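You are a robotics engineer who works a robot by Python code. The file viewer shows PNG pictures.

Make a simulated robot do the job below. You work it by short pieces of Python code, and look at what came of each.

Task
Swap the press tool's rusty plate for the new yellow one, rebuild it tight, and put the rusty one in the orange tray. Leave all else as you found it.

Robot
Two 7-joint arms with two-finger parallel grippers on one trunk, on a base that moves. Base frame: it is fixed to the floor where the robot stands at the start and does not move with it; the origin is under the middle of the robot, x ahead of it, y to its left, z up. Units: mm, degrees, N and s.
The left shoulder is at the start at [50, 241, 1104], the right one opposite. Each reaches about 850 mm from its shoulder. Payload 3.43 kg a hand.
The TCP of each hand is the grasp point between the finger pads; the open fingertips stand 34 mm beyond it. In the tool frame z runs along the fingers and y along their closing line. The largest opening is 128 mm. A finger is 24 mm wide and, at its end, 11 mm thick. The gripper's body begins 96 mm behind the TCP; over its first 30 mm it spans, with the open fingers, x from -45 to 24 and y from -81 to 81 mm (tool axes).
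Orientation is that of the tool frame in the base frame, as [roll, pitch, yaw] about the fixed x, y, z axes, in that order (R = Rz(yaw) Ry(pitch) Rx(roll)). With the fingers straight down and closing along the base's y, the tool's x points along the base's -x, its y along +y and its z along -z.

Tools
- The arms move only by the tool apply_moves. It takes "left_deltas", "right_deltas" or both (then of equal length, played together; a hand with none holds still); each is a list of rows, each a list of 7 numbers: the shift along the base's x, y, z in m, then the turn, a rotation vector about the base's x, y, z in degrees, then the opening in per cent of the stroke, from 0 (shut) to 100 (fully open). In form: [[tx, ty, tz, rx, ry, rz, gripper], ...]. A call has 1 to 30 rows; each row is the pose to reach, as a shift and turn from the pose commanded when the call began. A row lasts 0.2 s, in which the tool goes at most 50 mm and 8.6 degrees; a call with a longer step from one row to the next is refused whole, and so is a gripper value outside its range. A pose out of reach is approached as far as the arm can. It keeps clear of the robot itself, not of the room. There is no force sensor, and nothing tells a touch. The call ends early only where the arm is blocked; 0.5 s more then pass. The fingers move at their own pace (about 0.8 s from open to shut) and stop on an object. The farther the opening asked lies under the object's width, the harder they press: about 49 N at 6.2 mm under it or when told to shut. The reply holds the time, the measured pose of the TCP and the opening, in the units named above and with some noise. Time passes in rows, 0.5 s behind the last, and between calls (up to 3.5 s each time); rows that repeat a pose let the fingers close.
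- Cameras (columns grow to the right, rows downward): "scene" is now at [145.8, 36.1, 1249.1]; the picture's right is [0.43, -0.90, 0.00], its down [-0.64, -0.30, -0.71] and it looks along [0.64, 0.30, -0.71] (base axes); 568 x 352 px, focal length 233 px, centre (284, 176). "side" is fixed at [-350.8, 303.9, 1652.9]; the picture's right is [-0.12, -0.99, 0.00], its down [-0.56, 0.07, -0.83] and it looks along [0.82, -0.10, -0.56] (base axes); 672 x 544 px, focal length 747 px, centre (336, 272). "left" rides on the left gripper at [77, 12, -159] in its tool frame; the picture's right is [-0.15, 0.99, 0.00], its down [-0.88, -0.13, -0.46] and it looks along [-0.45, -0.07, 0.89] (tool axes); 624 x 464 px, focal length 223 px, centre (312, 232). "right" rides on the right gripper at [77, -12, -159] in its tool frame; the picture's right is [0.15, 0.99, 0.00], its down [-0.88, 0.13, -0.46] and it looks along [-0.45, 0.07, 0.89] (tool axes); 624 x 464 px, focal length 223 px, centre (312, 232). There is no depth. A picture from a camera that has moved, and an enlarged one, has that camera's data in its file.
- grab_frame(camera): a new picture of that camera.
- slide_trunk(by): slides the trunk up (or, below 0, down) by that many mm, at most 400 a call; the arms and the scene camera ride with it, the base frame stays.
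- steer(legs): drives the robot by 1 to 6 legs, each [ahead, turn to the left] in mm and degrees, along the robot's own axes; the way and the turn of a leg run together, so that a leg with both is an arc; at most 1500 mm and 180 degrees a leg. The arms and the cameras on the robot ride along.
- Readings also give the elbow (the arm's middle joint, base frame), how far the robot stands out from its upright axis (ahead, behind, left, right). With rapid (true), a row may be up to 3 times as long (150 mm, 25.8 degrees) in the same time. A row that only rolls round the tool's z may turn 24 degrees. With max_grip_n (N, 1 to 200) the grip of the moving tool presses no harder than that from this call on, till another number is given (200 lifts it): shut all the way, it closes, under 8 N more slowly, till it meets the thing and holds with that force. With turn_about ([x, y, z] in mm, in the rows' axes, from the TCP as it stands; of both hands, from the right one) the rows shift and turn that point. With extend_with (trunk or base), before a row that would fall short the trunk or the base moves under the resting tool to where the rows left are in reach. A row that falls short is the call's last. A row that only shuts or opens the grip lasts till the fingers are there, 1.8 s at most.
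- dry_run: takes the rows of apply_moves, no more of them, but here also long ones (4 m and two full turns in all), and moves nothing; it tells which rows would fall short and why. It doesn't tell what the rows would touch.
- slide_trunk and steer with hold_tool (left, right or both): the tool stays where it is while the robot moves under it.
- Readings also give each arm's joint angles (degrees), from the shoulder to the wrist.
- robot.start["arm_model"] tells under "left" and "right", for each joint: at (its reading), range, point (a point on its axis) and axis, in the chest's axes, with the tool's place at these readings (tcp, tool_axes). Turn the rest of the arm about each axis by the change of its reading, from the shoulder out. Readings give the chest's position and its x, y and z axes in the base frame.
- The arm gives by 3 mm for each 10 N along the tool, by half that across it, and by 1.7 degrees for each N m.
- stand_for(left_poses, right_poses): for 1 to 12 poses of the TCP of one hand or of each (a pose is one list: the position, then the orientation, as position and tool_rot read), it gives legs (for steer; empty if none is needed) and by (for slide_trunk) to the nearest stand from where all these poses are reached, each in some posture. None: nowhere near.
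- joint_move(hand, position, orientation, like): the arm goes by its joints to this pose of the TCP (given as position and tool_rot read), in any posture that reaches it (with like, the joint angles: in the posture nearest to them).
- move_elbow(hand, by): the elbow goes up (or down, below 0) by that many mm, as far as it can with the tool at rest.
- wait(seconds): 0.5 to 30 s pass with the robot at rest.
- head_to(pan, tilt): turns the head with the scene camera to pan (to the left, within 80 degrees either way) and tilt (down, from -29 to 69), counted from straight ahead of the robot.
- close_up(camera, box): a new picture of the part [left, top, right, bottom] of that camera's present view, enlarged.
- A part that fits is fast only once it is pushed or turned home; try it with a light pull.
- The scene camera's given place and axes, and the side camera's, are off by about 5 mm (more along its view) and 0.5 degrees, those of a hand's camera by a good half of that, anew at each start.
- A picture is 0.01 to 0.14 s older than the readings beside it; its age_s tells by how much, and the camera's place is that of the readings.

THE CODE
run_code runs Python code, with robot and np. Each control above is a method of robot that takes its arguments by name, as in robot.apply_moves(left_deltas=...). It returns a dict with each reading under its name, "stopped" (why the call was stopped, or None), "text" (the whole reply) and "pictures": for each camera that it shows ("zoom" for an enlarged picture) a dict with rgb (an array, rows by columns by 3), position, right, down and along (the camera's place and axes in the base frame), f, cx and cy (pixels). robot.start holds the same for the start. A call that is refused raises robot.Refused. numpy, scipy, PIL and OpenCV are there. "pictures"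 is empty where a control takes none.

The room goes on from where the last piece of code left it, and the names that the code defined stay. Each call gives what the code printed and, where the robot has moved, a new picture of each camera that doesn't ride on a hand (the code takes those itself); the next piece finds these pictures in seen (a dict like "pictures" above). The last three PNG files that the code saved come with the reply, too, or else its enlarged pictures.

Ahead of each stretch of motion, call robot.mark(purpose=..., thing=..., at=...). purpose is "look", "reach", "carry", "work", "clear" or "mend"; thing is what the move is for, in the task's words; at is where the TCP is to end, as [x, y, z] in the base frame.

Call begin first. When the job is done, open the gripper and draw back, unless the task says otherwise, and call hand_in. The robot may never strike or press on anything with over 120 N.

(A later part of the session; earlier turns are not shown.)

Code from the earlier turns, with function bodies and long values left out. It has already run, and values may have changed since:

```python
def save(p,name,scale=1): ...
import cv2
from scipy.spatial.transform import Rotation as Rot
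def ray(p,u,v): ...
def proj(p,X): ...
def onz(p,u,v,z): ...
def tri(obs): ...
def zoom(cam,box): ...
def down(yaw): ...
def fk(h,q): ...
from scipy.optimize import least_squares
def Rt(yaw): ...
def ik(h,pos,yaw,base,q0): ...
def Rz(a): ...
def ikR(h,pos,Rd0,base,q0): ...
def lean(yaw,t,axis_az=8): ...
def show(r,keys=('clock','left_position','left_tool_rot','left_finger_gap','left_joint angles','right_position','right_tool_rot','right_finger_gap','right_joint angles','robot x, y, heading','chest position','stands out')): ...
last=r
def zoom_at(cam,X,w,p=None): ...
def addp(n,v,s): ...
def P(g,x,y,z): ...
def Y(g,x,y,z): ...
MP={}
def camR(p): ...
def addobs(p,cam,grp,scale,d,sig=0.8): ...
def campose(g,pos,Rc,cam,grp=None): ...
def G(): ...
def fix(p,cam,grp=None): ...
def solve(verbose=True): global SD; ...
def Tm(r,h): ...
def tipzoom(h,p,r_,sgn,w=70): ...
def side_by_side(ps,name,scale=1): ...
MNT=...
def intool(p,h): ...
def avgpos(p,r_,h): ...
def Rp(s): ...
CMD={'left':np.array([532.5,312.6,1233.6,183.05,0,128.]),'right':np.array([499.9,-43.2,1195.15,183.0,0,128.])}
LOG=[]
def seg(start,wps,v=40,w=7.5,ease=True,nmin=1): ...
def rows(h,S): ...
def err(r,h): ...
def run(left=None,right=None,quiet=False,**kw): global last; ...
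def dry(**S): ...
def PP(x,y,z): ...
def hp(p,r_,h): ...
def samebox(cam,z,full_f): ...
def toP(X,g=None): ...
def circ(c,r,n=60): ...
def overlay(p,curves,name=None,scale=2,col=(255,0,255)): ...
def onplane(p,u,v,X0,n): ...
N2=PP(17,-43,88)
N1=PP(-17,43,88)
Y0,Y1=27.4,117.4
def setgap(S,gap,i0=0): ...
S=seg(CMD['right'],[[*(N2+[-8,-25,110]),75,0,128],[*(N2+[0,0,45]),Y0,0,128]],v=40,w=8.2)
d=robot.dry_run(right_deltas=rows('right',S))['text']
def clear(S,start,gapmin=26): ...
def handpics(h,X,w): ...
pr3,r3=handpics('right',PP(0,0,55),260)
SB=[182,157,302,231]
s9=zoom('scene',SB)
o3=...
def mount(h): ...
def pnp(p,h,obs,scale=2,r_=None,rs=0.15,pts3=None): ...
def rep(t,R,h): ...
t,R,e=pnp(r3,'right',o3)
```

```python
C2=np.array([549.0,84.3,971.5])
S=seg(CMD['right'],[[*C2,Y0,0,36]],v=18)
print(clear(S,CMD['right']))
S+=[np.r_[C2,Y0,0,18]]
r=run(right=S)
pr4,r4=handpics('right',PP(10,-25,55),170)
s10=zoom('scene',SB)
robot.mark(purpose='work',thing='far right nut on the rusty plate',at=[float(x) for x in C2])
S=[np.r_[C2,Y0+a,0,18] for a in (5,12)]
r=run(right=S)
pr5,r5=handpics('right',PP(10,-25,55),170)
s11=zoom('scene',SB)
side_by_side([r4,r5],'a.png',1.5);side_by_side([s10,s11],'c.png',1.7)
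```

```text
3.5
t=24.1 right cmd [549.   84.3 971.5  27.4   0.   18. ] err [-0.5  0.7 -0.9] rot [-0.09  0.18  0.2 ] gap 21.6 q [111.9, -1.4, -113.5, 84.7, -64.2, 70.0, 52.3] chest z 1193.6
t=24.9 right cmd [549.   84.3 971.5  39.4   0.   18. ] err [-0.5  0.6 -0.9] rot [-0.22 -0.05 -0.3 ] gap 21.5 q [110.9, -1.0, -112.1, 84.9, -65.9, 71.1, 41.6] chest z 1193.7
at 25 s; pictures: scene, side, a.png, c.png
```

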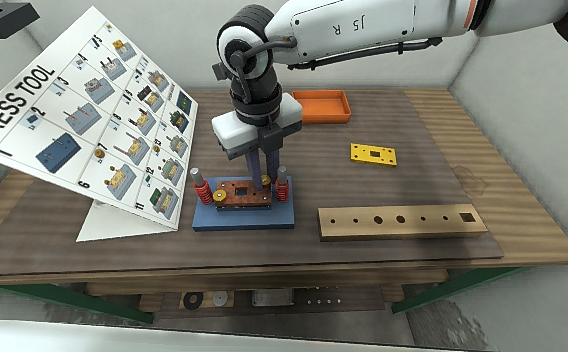

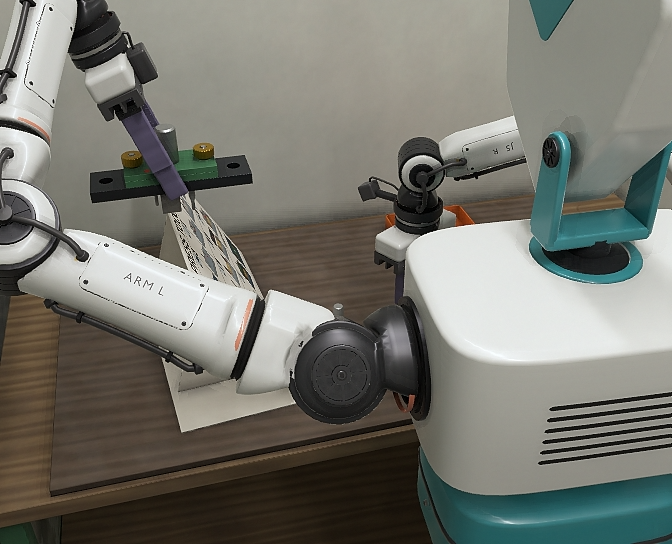

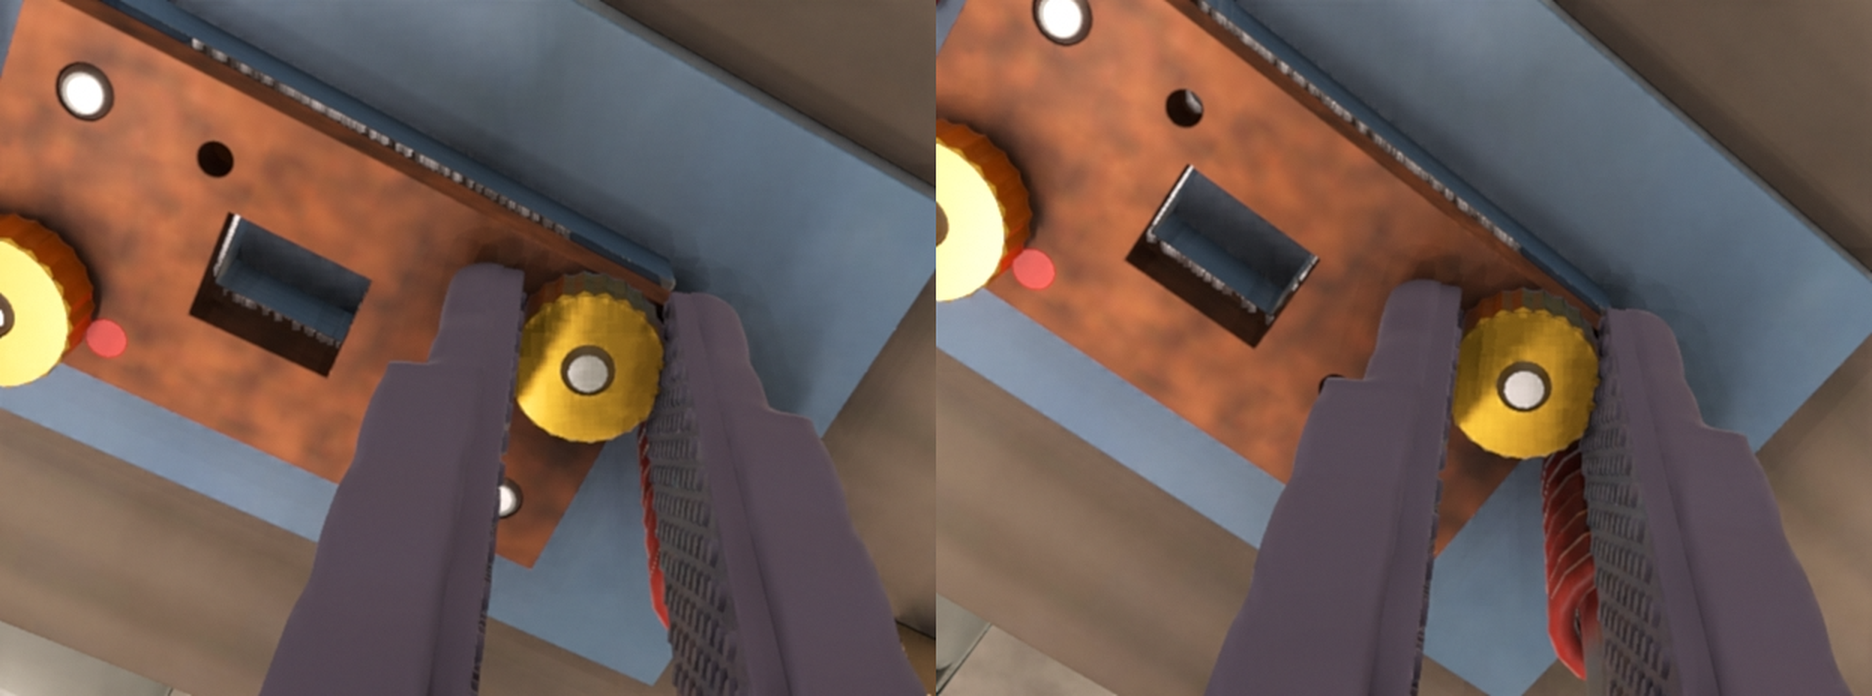

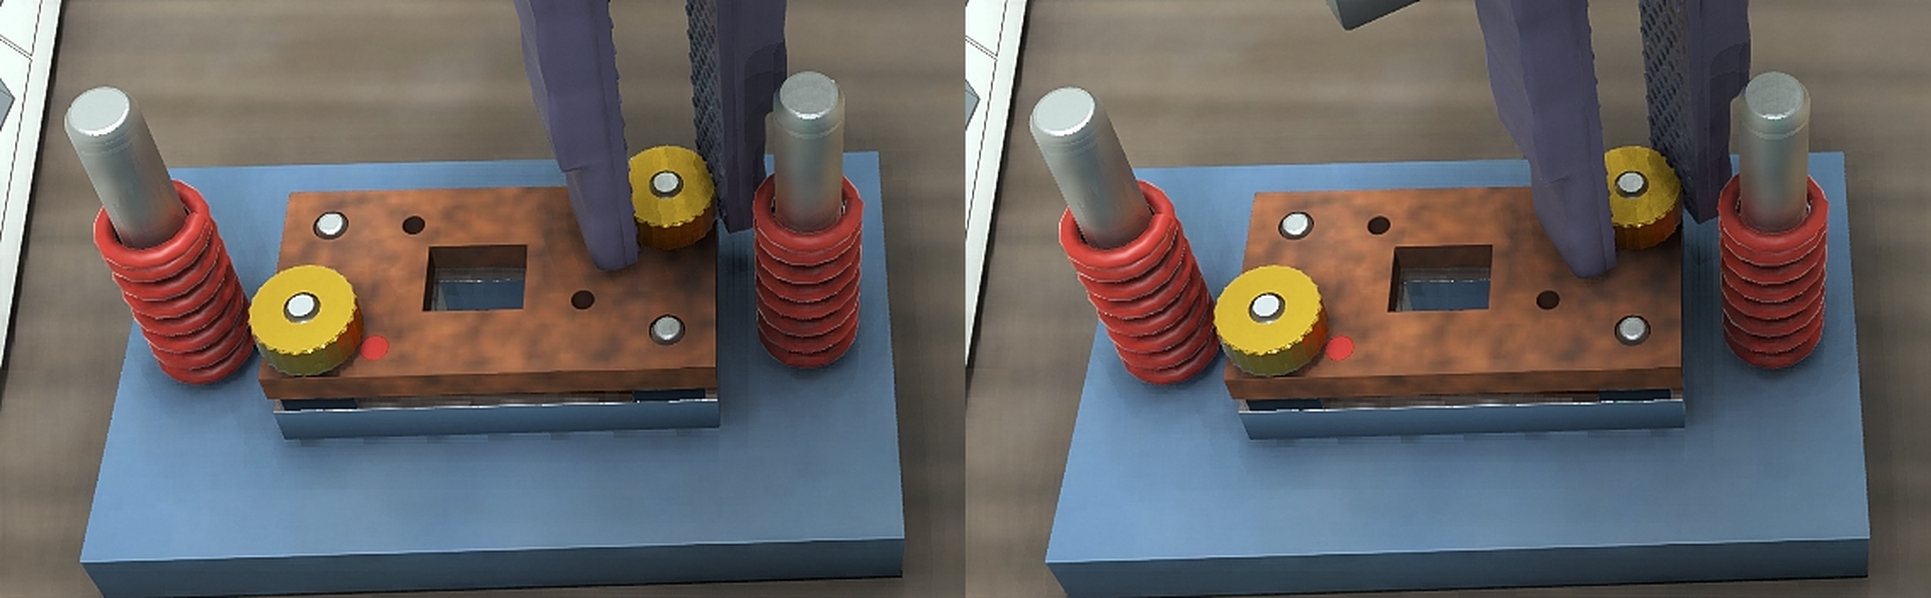

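```python
def toolcam(p,h):
    t,R=mount(h);q=dict(p);q.update(position=t,right=R[:,0],down=R[:,1],along=R[:,2]);return q
def sample(p,X):
    uv=proj(p,X.reshape(-1,3)).reshape(X.shape[:-1]+(2,)).astype(np.float32)-0.5
    return cv2.remap(p['rgb'],uv[...,0],uv[...,1],cv2.INTER_CUBIC)
def rect_tool(p,h,z,half=20,res=12,c=(0,0)):
    a=np.arange(-half*res,half*res)/res+0.5/res
    Xx,Yy=np.meshgrid(-a+c[0],a+c[1],indexing='ij')   # rows: -x, cols: +y
    return sample(toolcam(p,h),np.stack([Xx,Yy,np.full_like(Xx,z)],-1))
ZN=970.7-(G()['pz']+64.3);print(ZN)
NB=[259,176,363,253]
nb=proj(toolcam(pr5,'right'),np.array([0,0,ZN]));print(nb)
NB=[int(nb[0]-52),int(nb[1]-39),int(nb[0]-52)+104,int(nb[1]-39)+77]
n5=zoom('right',NB)
side_by_side([rect_tool(r4,'right',ZN),rect_tool(r5,'right',ZN),rect_tool(n5,'right',ZN)],'a.png',1.3)
save(n5,'b.png',2)
```

```text
23.48909097367914
[312.72 213.68]
at 25 s; pictures: a.png, b.png
```

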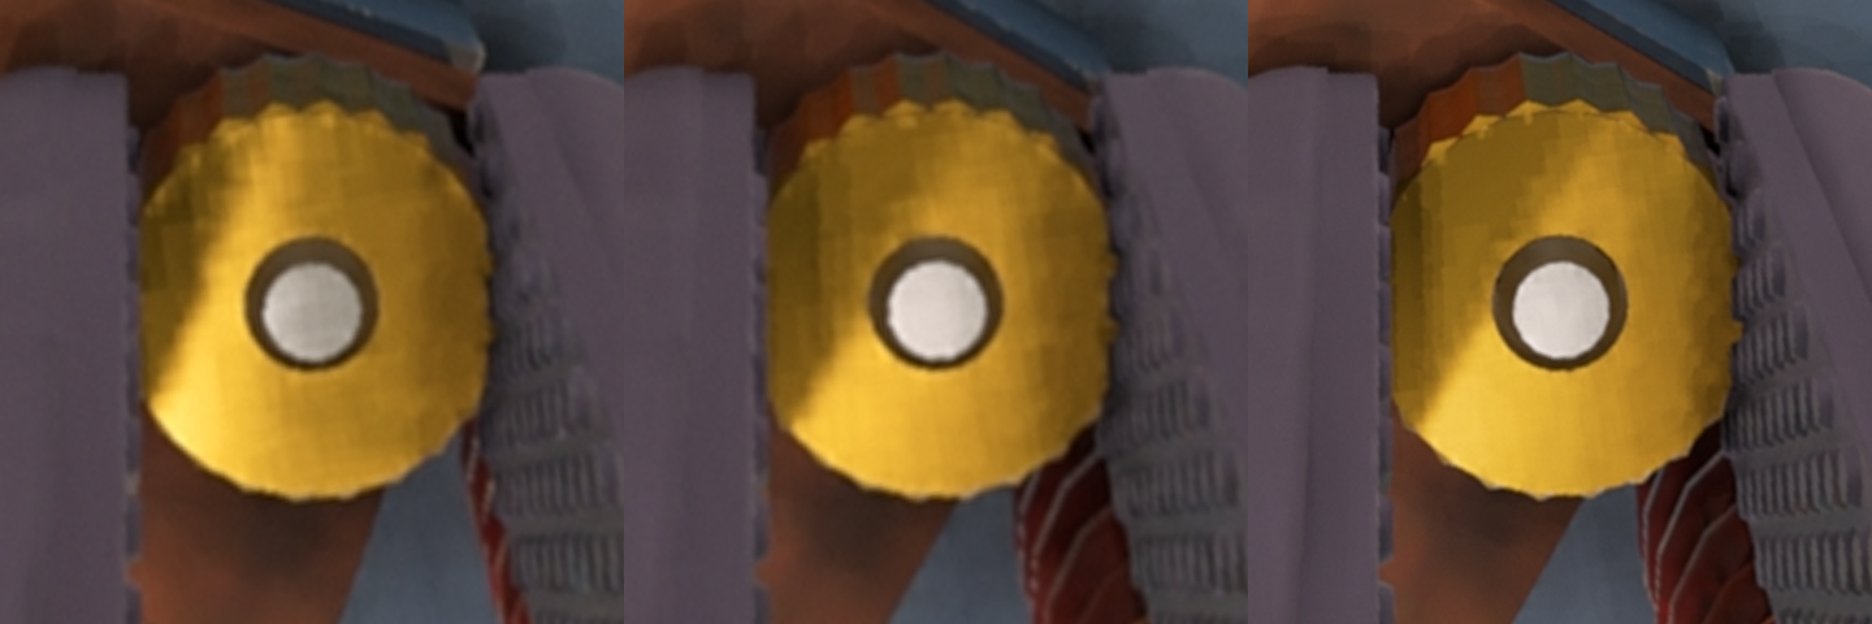

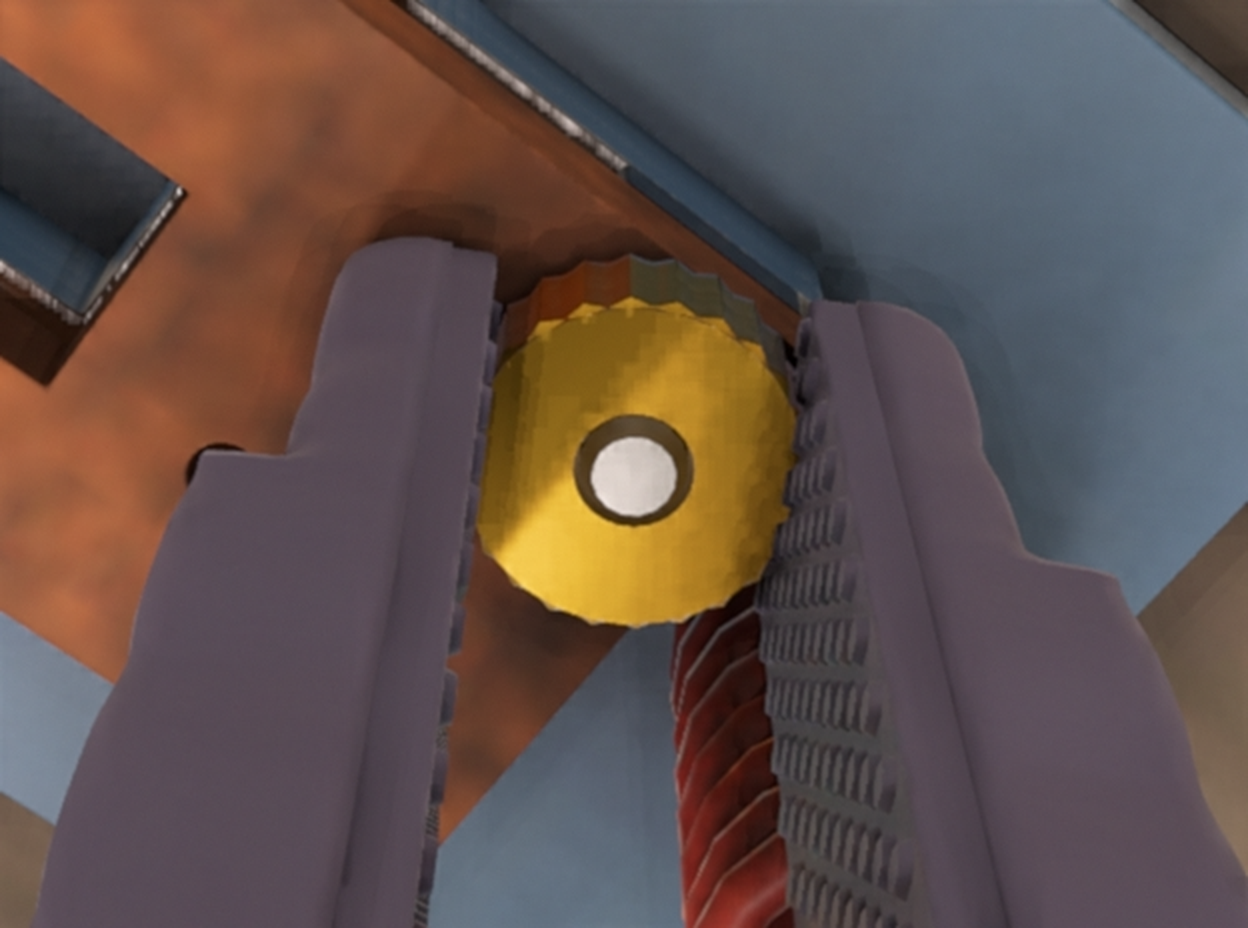

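```python
def nutmeas(p,z=ZN,dbg=None):
    res=12;half=20
    im=rect_tool(p,'right',z,half,res).astype(float)
    R_,G_,B_=im[...,0],im[...,1],im[...,2]
    yy,xx=np.mgrid[:im.shape[0],:im.shape[1]];rr=np.hypot(xx-half*res,yy-half*res)/res
    gold=((R_-B_)>70)&((G_-B_)>50)
    hole=(~gold)&(rr<8)
    n,lab,st,cen=cv2.connectedComponentsWithStats(hole.astype(np.uint8))
    k=1+np.argmax(st[1:,4]);hm=lab==k;hc=cen[k]
    white=hm&(B_>0.5*(np.percentile(B_[hm],97)+np.percentile(B_[hm],5)))
    n,lab2,st2,cen2=cv2.connectedComponentsWithStats(white.astype(np.uint8))
    k2=1+np.argmax(st2[1:,4]);wc=cen2[k2]
    f=lambda c:np.array([-(c[1]+.5-half*res)/res,(c[0]+.5-half*res)/res])
    return dict(hole=f(hc),hd=2*np.sqrt(st[k,4]/np.pi)/res,stud=f(wc),sd=2*np.sqrt(st2[k2,4]/np.pi)/res)
def nm(show_=True):
    p=zoom('right',NB);m=nutmeas(p)
    if show_: print({k:np.round(v,2).tolist() for k,v in m.items()},'nut top over stud tip %.2f'%((m['stud'][0]-m['hole'][0])/0.42))
    return p,m
print(nutmeas(r4));n5,m=nm()
def turn(c,a0,a1,gap,dz=0,step=23):
    n=int(np.ceil(abs(a1-a0)/step));return [np.r_[c,a0+(a1-a0)*i/n,0,gap] for i in range(1,n+1)]
S=turn(C2,Y0+12,Y1,18)
print(clear(S,CMD['right']))
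r=run(right=S)
n6,m=nm();s12=zoom('scene',SB)
side_by_side([rect_tool(n5,'right',ZN),rect_tool(n6,'right',ZN)],'a.png',1.3);save(s12,'c.png',1.7)
```

```text
{'hole': array([0.51, 0.1 ]), 'hd': np.float64(8.382008436752429), 'stud': array([-0.02, -0.02]), 'sd': np.float64(6.171081032151288)}
{'hole': [0.61, 0.01], 'hd': 8.5, 'stud': [0.11, 0.06], 'sd': 6.15} nut top over stud tip -1.21
2.9
t=26.1 right cmd [549.   84.3 971.5 117.4   0.   18. ] err [-0.1 -0.2 -0.8] rot [-0.22 -0.23  0.  ] gap 21.5 q [105.3, 0.8, -105.4, 84.8, -73.3, 76.9, -34.4] chest z 1193.7
{'hole': [0.58, -0.0], 'hd': 8.52, 'stud': [0.19, 0.04], 'sd': 6.14} nut top over stud tip -0.93
at 26 s; pictures: scene, side, a.png, c.png
```

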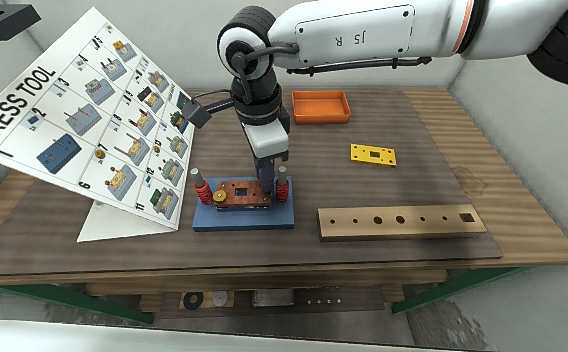

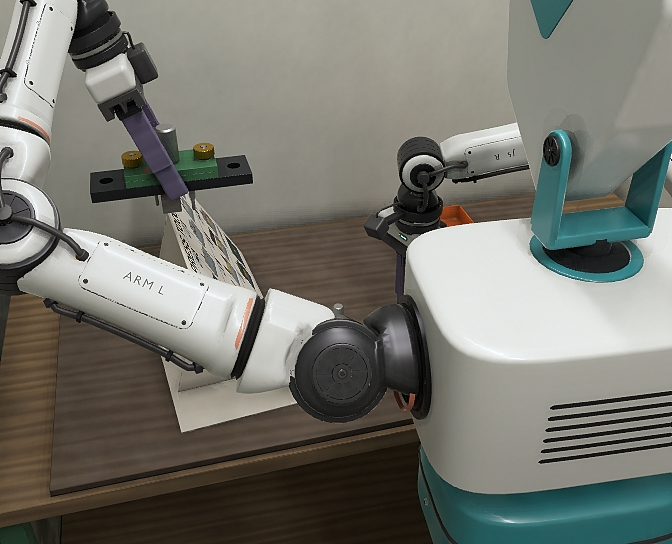

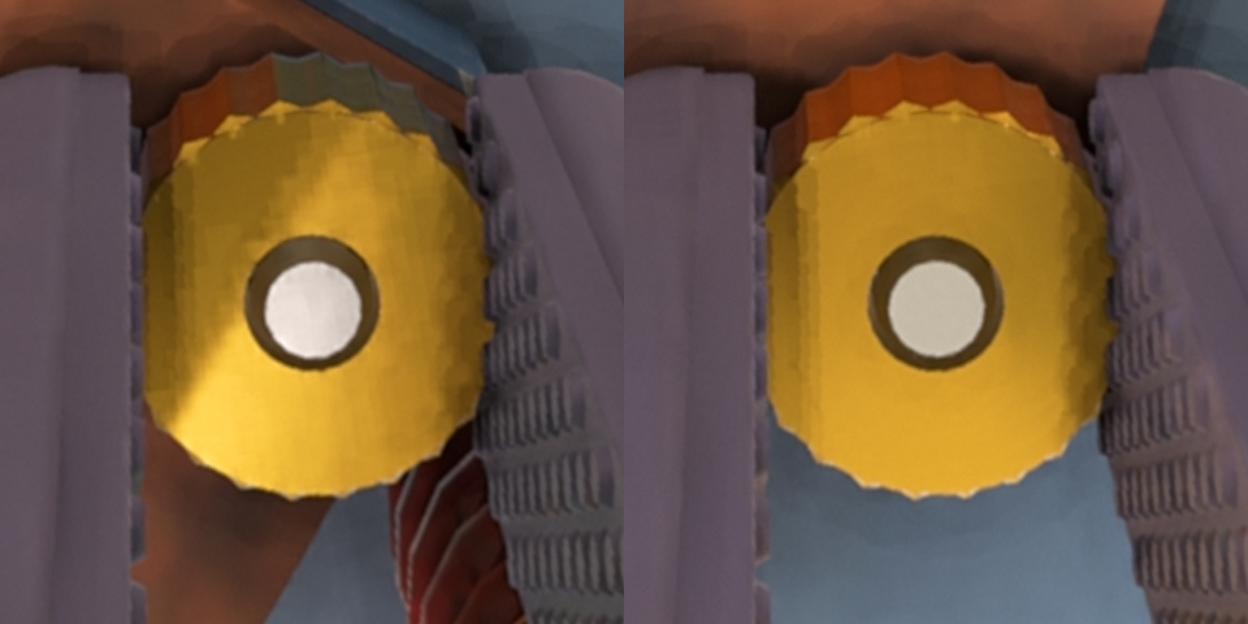

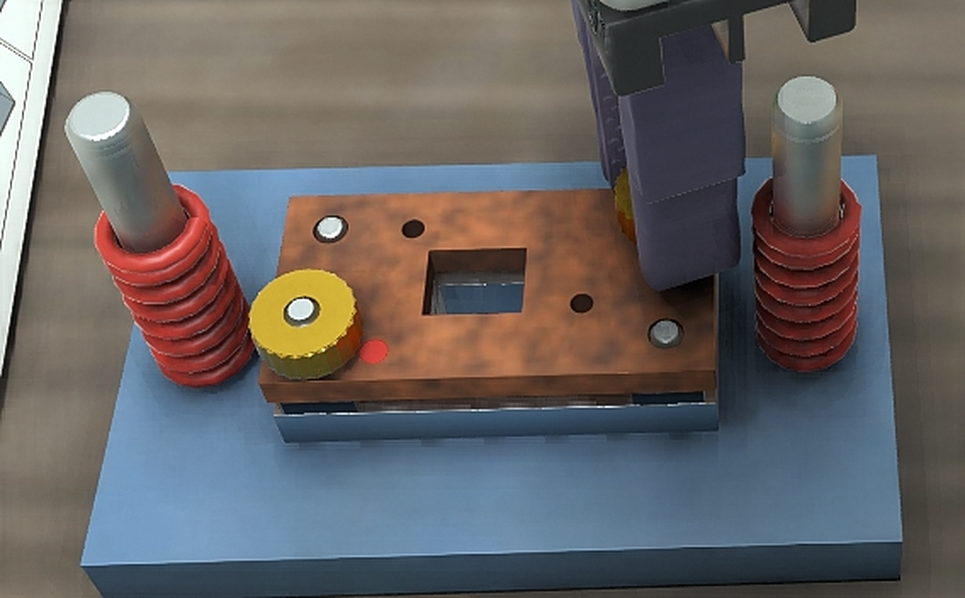

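```python
def gray(p): return cv2.cvtColor(p['rgb'],cv2.COLOR_RGB2GRAY).astype(np.float32)
def shift(pa,pb,uv,w=14,s=10):
    A=gray(pa);B=gray(pb);u,v=int(round(uv[0])),int(round(uv[1]))
    H,W=A.shape;u=min(max(u,w+s),W-w-s);v=min(max(v,w+s),H-w-s)
    m=cv2.matchTemplate(B[v-w-s:v+w+s,u-w-s:u+w+s],A[v-w:v+w,u-w:u+w],cv2.TM_CCOEFF_NORMED)
    j,i=np.unravel_index(m.argmax(),m.shape);d=np.array([i-s,j-s],float)
    if 0<i<2*s and 0<j<2*s:
        d+=[0.5*(m[j,i-1]-m[j,i+1])/(m[j,i-1]-2*m[j,i]+m[j,i+1]),0.5*(m[j-1,i]-m[j+1,i])/(m[j-1,i]-2*m[j,i]+m[j+1,i])]
    return np.r_[d,m.max()]
for nm_,a_,b_ in [('s9->s10',s9,s10),('s10->s11',s10,s11),('s11->s12',s11,s12)]:
    print(nm_,b_['position'],[shift(a_,b_,uv) for uv in [(20,60),(48,328),(530,316),(59,66),(177,180)]])
print(LOG[-2][1]['chest position'],LOG[-1][1]['chest position'],LOG[-2][1]['chest axes'],LOG[-1][1]['chest axes'])
```

```text
s9->s10 [ 277.8   16.4 1328.3] [array([-0.02, -0.09,  1.  ]), array([ 0.  , -0.03,  1.  ]), array([-0.02, -0.06,  1.  ]), array([-0.09, -0.07,  0.98]), array([-0.02, -0.04,  0.99])]
s10->s11 [ 278.    16.3 1328.3] [array([ 0.01, -0.81,  1.  ]), array([-0.07,  0.06,  0.99]), array([-0.1 ,  0.07,  0.99]), array([-0.12,  0.02,  0.97]), array([-0.13,  0.07,  0.96])]
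s11->s12 [ 277.8   16.  1328.3] [array([-0.05,  5.57,  1.  ]), array([0.64, 1.84, 0.98]), array([-0.81,  1.84,  0.98]), array([0.33, 2.95, 0.93]), array([0.2 , 2.12, 0.95])]
[131.1, 4.7, 1193.7] [130.9, 4.4, 1193.7] [[0.9986, 0.0524, -0.0015], [-0.0524, 0.9986, -0.0014], [0.0014, 0.0015, 1.0]] [[0.9986, 0.0523, -0.0014], [-0.0523, 0.9986, -0.0012], [0.0013, 0.0012, 1.0]]
at 26 s; pictures: none, as the robot has not moved
```

```python
s13=zoom('scene',SB)
print([shift(s11,s13,uv,w=30) for uv in [(20,60),(200,50),(30,250),(545,120)]])
print([shift(s12,s13,uv) for uv in [(20,60),(48,328),(530,316),(59,66),(177,180)]])
side_by_side([s11['rgb'][:240,:120],s12['rgb'][:240,:120],s13['rgb'][:240,:120]],'a.png',4)
print(s11['along'],s12['along'],s12['age_s'])
```

```text
[array([0.15, 4.3 , 0.95]), array([-0.32,  2.15,  0.95]), array([0.99, 0.05, 0.98]), array([-0.72,  2.14,  0.9 ])]
[array([-0.  , -0.01,  1.  ]), array([0.02, 0.  , 1.  ]), array([-0.01, -0.  ,  1.  ]), array([-0.03, -0.06,  1.  ]), array([0., 0., 1.])]
[ 0.61  0.06 -0.79] [ 0.61  0.06 -0.79] 0.133
at 26 s; pictures: a.png
```

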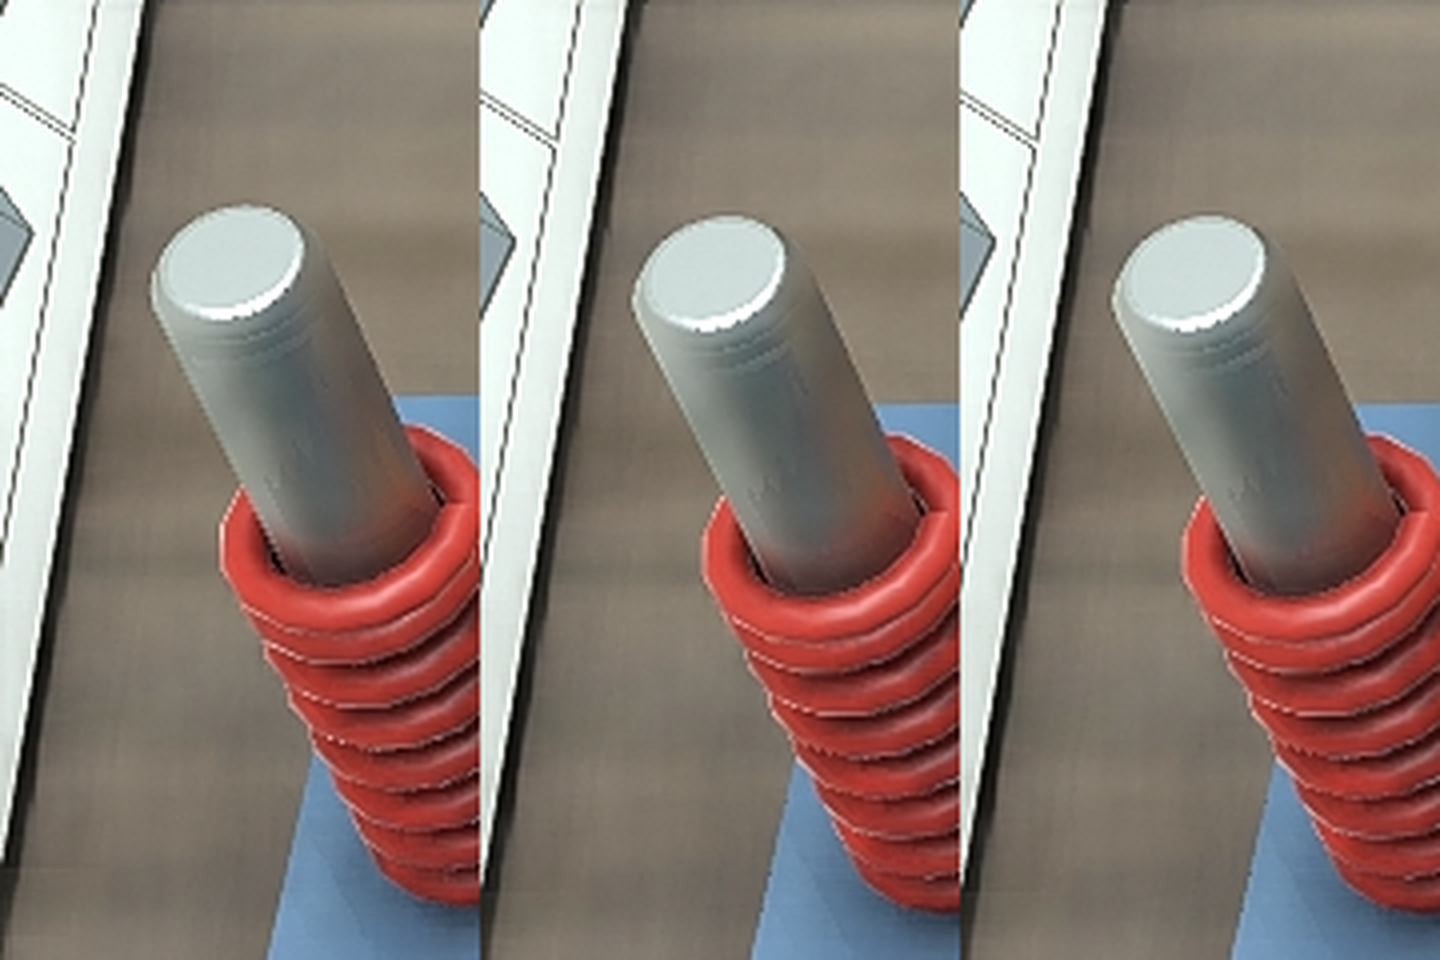

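```python
YA,YB=25.0,119.8
OPEN,SHUT=32,17
def regrip(c,a_from,a_to):
    return [np.r_[c,a_from,0,OPEN]]+turn(c,a_from,a_to,OPEN,step=23.8)+[np.r_[c,a_to,0,SHUT]]
def strokes(n,ccw=True,c=None,amt=None):
    s=CMD['right'];c=s[:3].copy() if c is None else c;a=s[3];S=[]
    a0,a1=(YA,YB) if ccw else (YB,YA)
    for i in range(n):
        e=a1 if (amt is None or i<n-1) else a0+np.sign(a1-a0)*amt
        S+=regrip(c,a,a0)+turn(c,a0,e,SHUT,step=23.8);a=e
    return S
TURN={2:90.}
S=strokes(3);print(len(S),clear(S,CMD['right'],24))
r=run(right=S);TURN[2]+=3*(YB-YA)
n7,m=nm();s14=zoom('scene',SB)
side_by_side([rect_tool(n6,'right',ZN),rect_tool(n7,'right',ZN)],'a.png',1.3);save(s14,'c.png',1.7)
```

```text
30 1.3
t=35.6 right cmd [549.   84.3 971.5 119.8   0.   17. ] err [ 0.7  0.4 -0.5] rot [0.17 0.1  0.2 ] gap 21.5 q [105.0, 1.3, -104.8, 85.0, -73.5, 77.2, -37.1] chest z 1193.2
{'hole': [0.61, 0.01], 'hd': 8.51, 'stud': [0.62, -0.02], 'sd': 6.13} nut top over stud tip 0.03
at 36 s; pictures: scene, side, a.png, c.png
```

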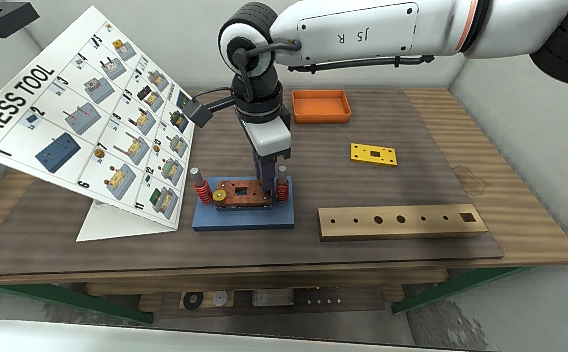

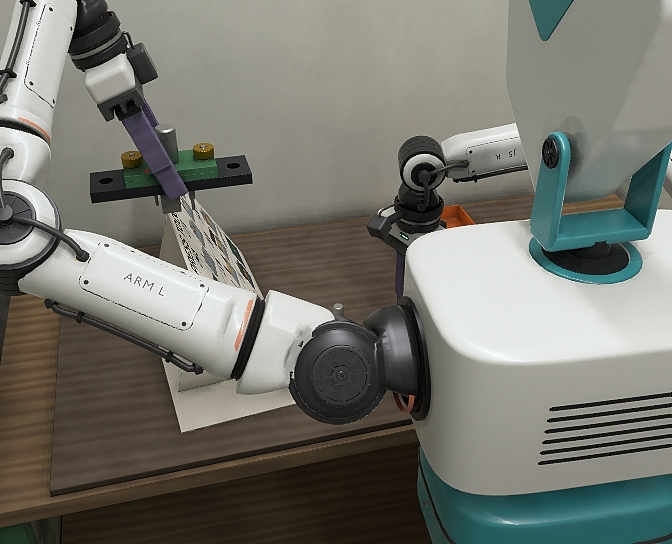

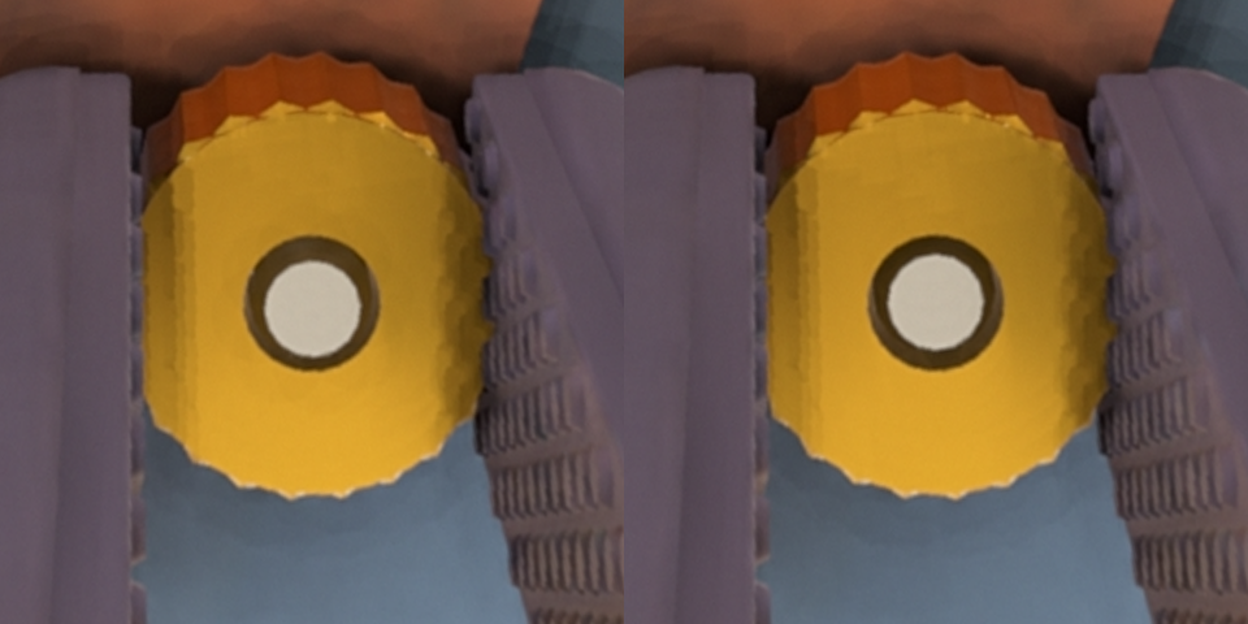

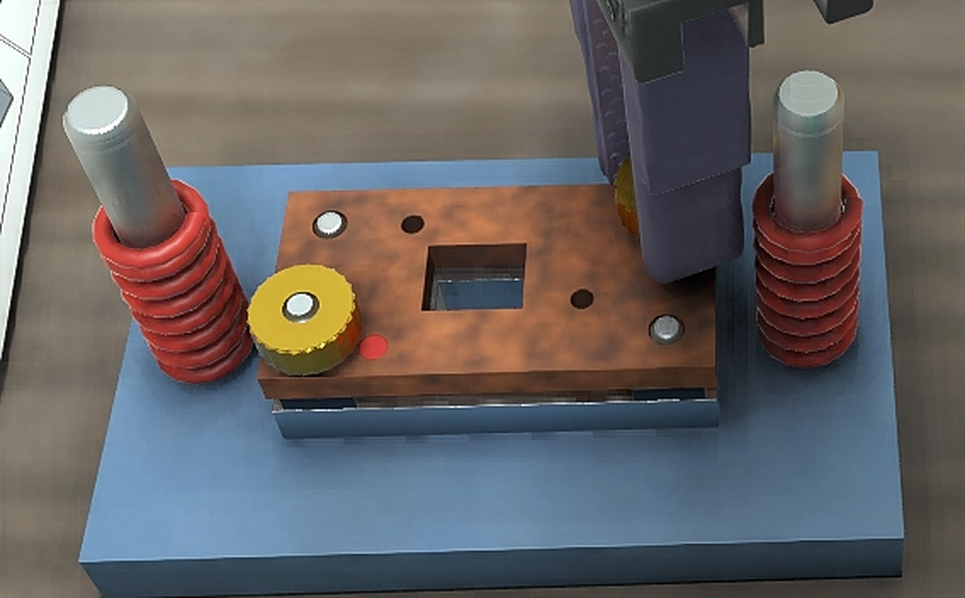

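```python
def over(m): return (m['stud'][0]-m['hole'][0])/0.42
def unscrew(k,calls,h0=-1.27,n=3):
    for i in range(calls):
        r=run(right=[CMD['right']+[0,0,0.33*n,0,0,0]],quiet=True)
        p,m=nm(False);exp=h0+TURN[k]/360*1.25
        print(f"t={r['clock']} turned {TURN[k]:.0f} expect {exp:.2f} seen {over(m):.2f} hole {m['hole']} sd {m['sd']:.2f} err {err(r,'right')[0]} gap {r['right_finger_gap']}")
        if over(m)>exp+0.55 or r['stopped']: print('free?');return p
        r=run(right=strokes(n),quiet=True);TURN[k]+=n*(YB-YA)
        if r['stopped']: return p
    p,m=nm();return p
n8=unscrew(2,2);s15=zoom('scene',SB)
side_by_side([rect_tool(n7,'right',ZN),rect_tool(n8,'right',ZN)],'a.png',1.3);save(s15,'c.png',1.7)
```

```text
t=35.9 turned 374 expect 0.03 seen 0.02 hole [0.61 0.  ] sd 6.12 err [ 0.7   0.4  -1.49] gap 21.5
t=46.0 turned 659 expect 1.02 seen 0.99 hole [0.2  0.06] sd 6.07 err [ 0.6   0.6  -2.28] gap 21.5
{'hole': [0.37, 0.06], 'hd': 8.58, 'stud': [1.13, -0.12], 'sd': 5.95} nut top over stud tip 1.82
at 56 s; pictures: scene, side, a.png, c.png
```

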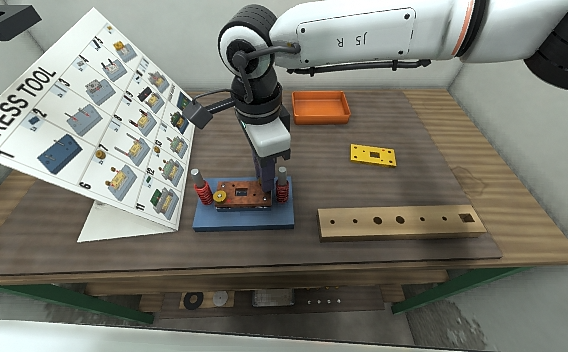

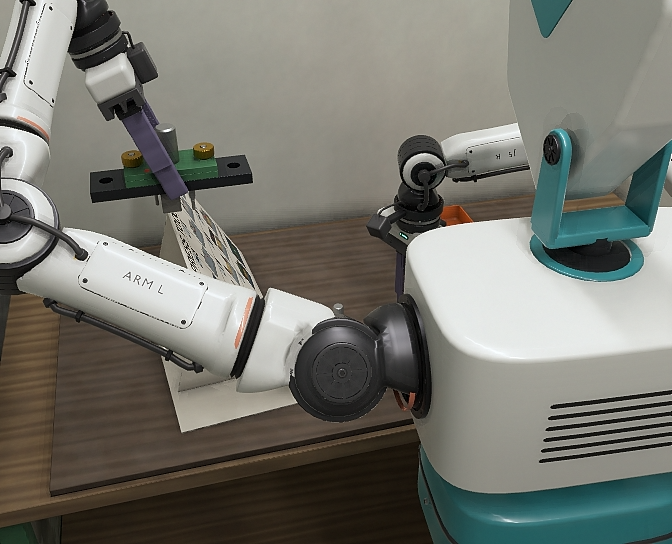

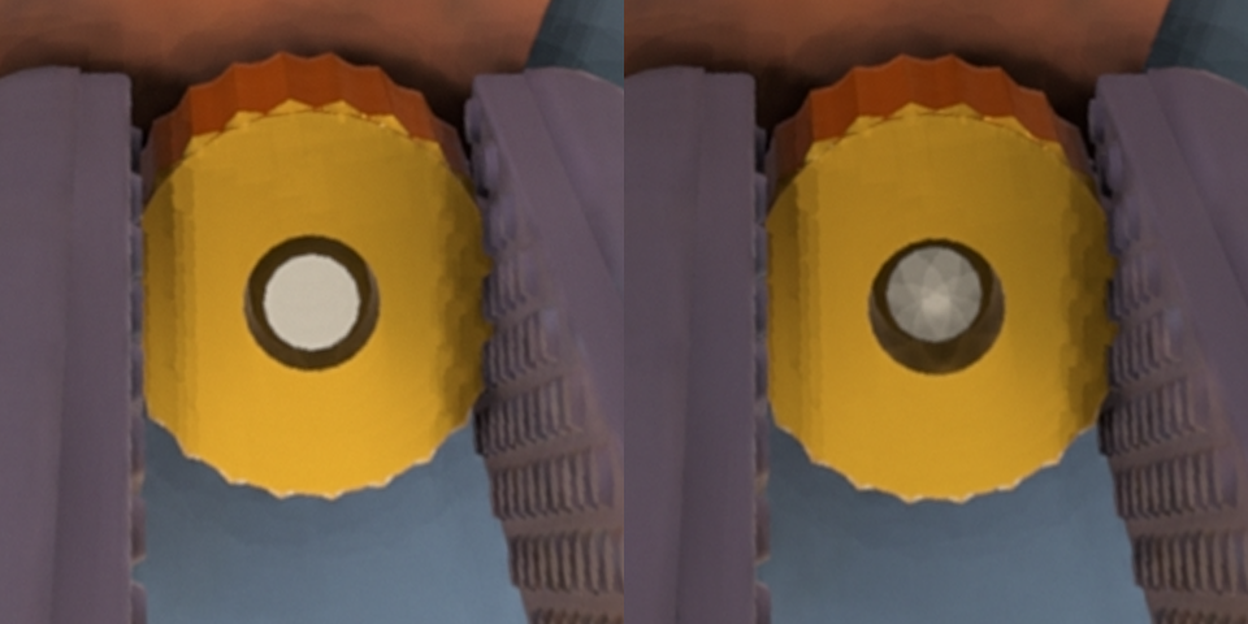

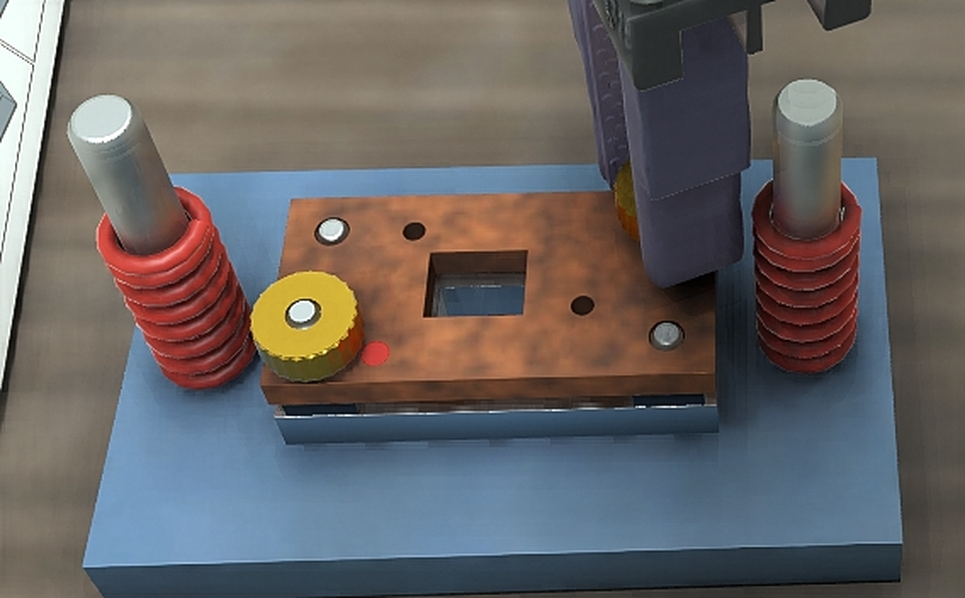

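```python
def pull(dz):
    z0=last['right_position'][2];pa=zoom('right',[200,90,420,254])
    r=run(right=[CMD['right']+[0,0,dz,0,0,0]]*2,quiet=True)
    pb=zoom('right',[200,90,420,254])
    return r['right_position'][2]-z0,pa,pb
def unscrew(k,calls,h0=-1.27,n=3):
    for i in range(calls):
        d,pa,pb=pull(0.33*n);r=last
        p,m=nm(False);exp=h0+TURN[k]/360*1.25
        print(f"t={r['clock']} turned {TURN[k]:.0f} rise {TURN[k]/288:.2f} pull moved {d:.2f} expect {exp:.2f} seen {over(m):.2f} hole {m['hole']} err {err(r,'right')[0]} gap {r['right_finger_gap']}")
        if d>0.55*0.33*n or r['stopped']: print('free?');return p
        r=run(right=strokes(n),quiet=True);TURN[k]+=n*(YB-YA)
        if r['stopped']: return p
    p,m=nm();return p
n9=unscrew(2,3);s15=zoom('scene',SB)
side_by_side([rect_tool(n8,'right',ZN),rect_tool(n9,'right',ZN)],'a.png',1.3);save(s15,'c.png',1.7)
```

```text
t=56.7 turned 943 rise 3.27 pull moved 0.00 expect 2.00 seen 1.82 hole [0.36 0.05] err [ 0.1   0.2  -1.37] gap 21.7
t=67.1 turned 1228 rise 4.26 pull moved 0.00 expect 2.99 seen 2.69 hole [-0.01  0.09] err [ 0.    0.3  -1.96] gap 21.7
t=77.6 turned 1512 rise 5.25 pull moved 0.00 expect 3.98 seen 3.33 hole [0.49 0.03] err [-0.8  -0.8  -2.05] gap 21.7
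{'hole': [0.37, 0.04], 'hd': 8.57, 'stud': [2.01, -0.06], 'sd': 5.05} nut top over stud tip 3.89
at 88 s; pictures: scene, side, a.png, c.png
```

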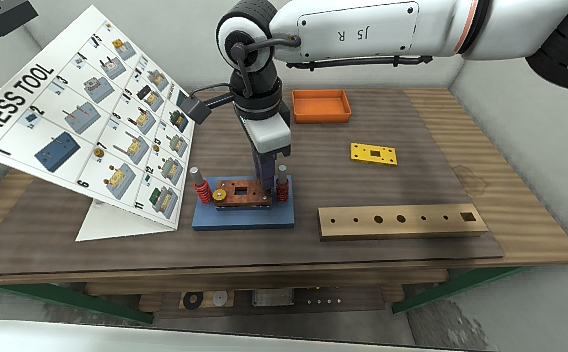

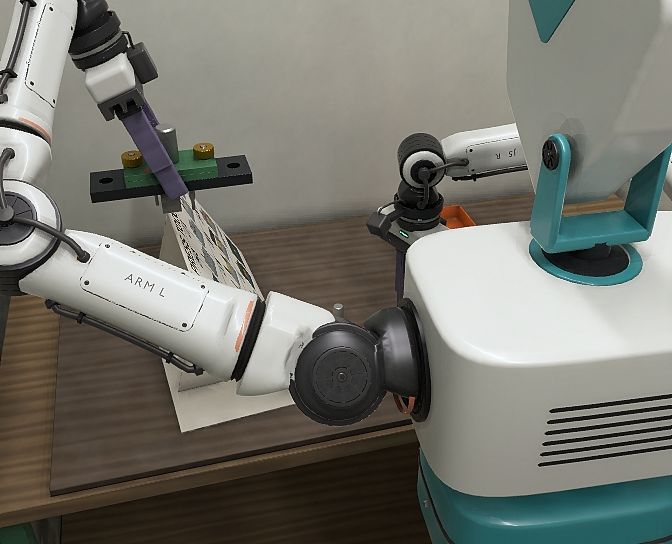

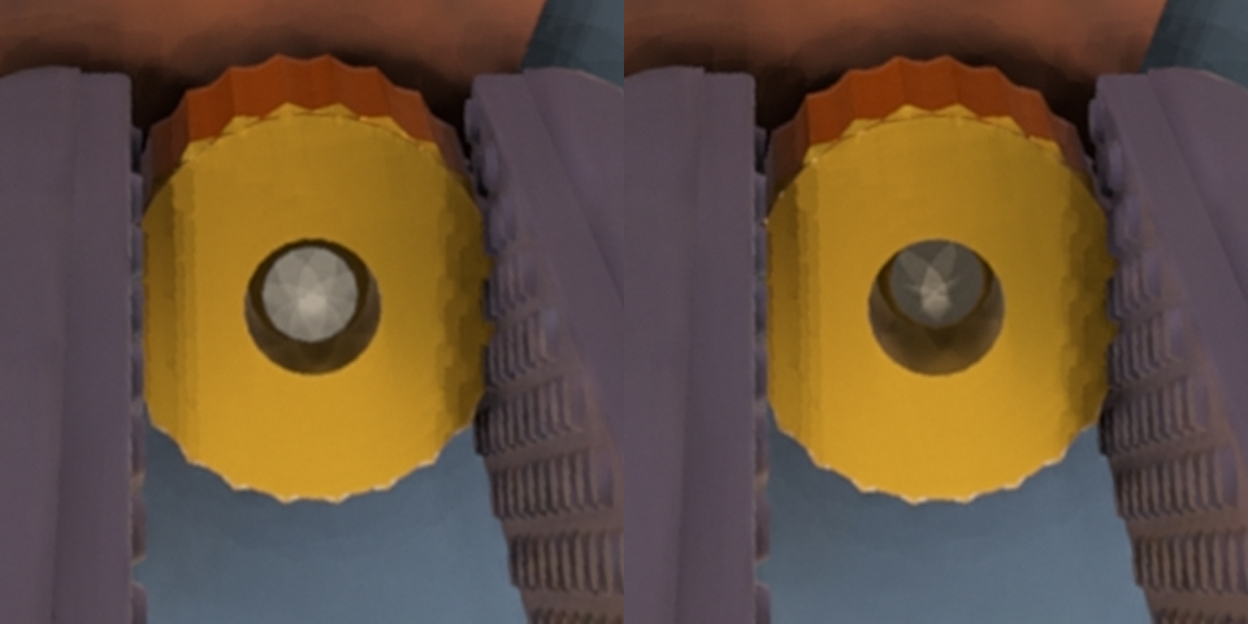

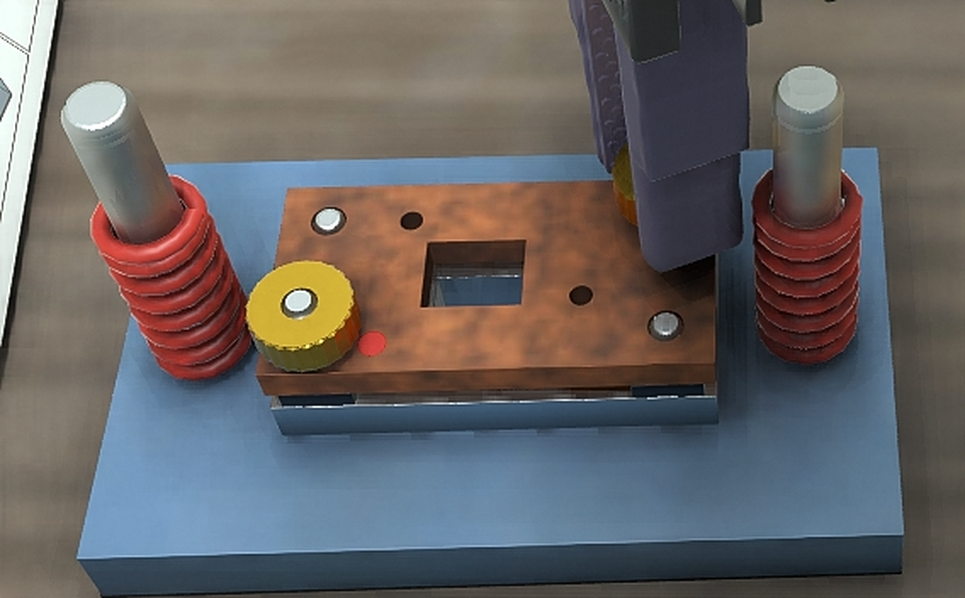

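```python
n10=unscrew(2,4);s15=zoom('scene',SB)
side_by_side([rect_tool(n9,'right',ZN),rect_tool(n10,'right',ZN)],'a.png',1.3);save(s15,'c.png',1.7)
print(last['right_joint angles'],last['left_joint angles'],last['chest position'],err(last,'left'))
```

```text
t=88.3 turned 1796 rise 6.24 pull moved 0.30 expect 4.97 seen 3.77 hole [0.37 0.04] err [ 0.    0.4  -1.54] gap 21.7
t=98.6 turned 2081 rise 7.23 pull moved -0.10 expect 5.96 seen 3.76 hole [ 0.47 -0.03] err [-0.2   0.5  -2.63] gap 21.7
t=108.7 turned 2365 rise 8.21 pull moved 0.00 expect 6.94 seen 3.25 hole [ 1.25 -0.16] err [-0.7   0.3  -0.82] gap 21.8
t=119.1 turned 2650 rise 9.20 pull moved 1.30 expect 7.93 seen 3.94 hole [ 1.18 -0.16] err [-0.7   0.   -0.21] gap 21.8
free?
[103.8, 1.7, -101.8, 84.7, -75.0, 80.3, -36.5] [-32.5, 114.8, 66.0, 78.6, 128.3, -114.7, -61.0] [130.4, 5.2, 1190.9] (array([-0.4, -0.3, -0.2]), array([-0.12,  0.15, -0.06]))
at 119 s; pictures: scene, side, a.png, c.png
```

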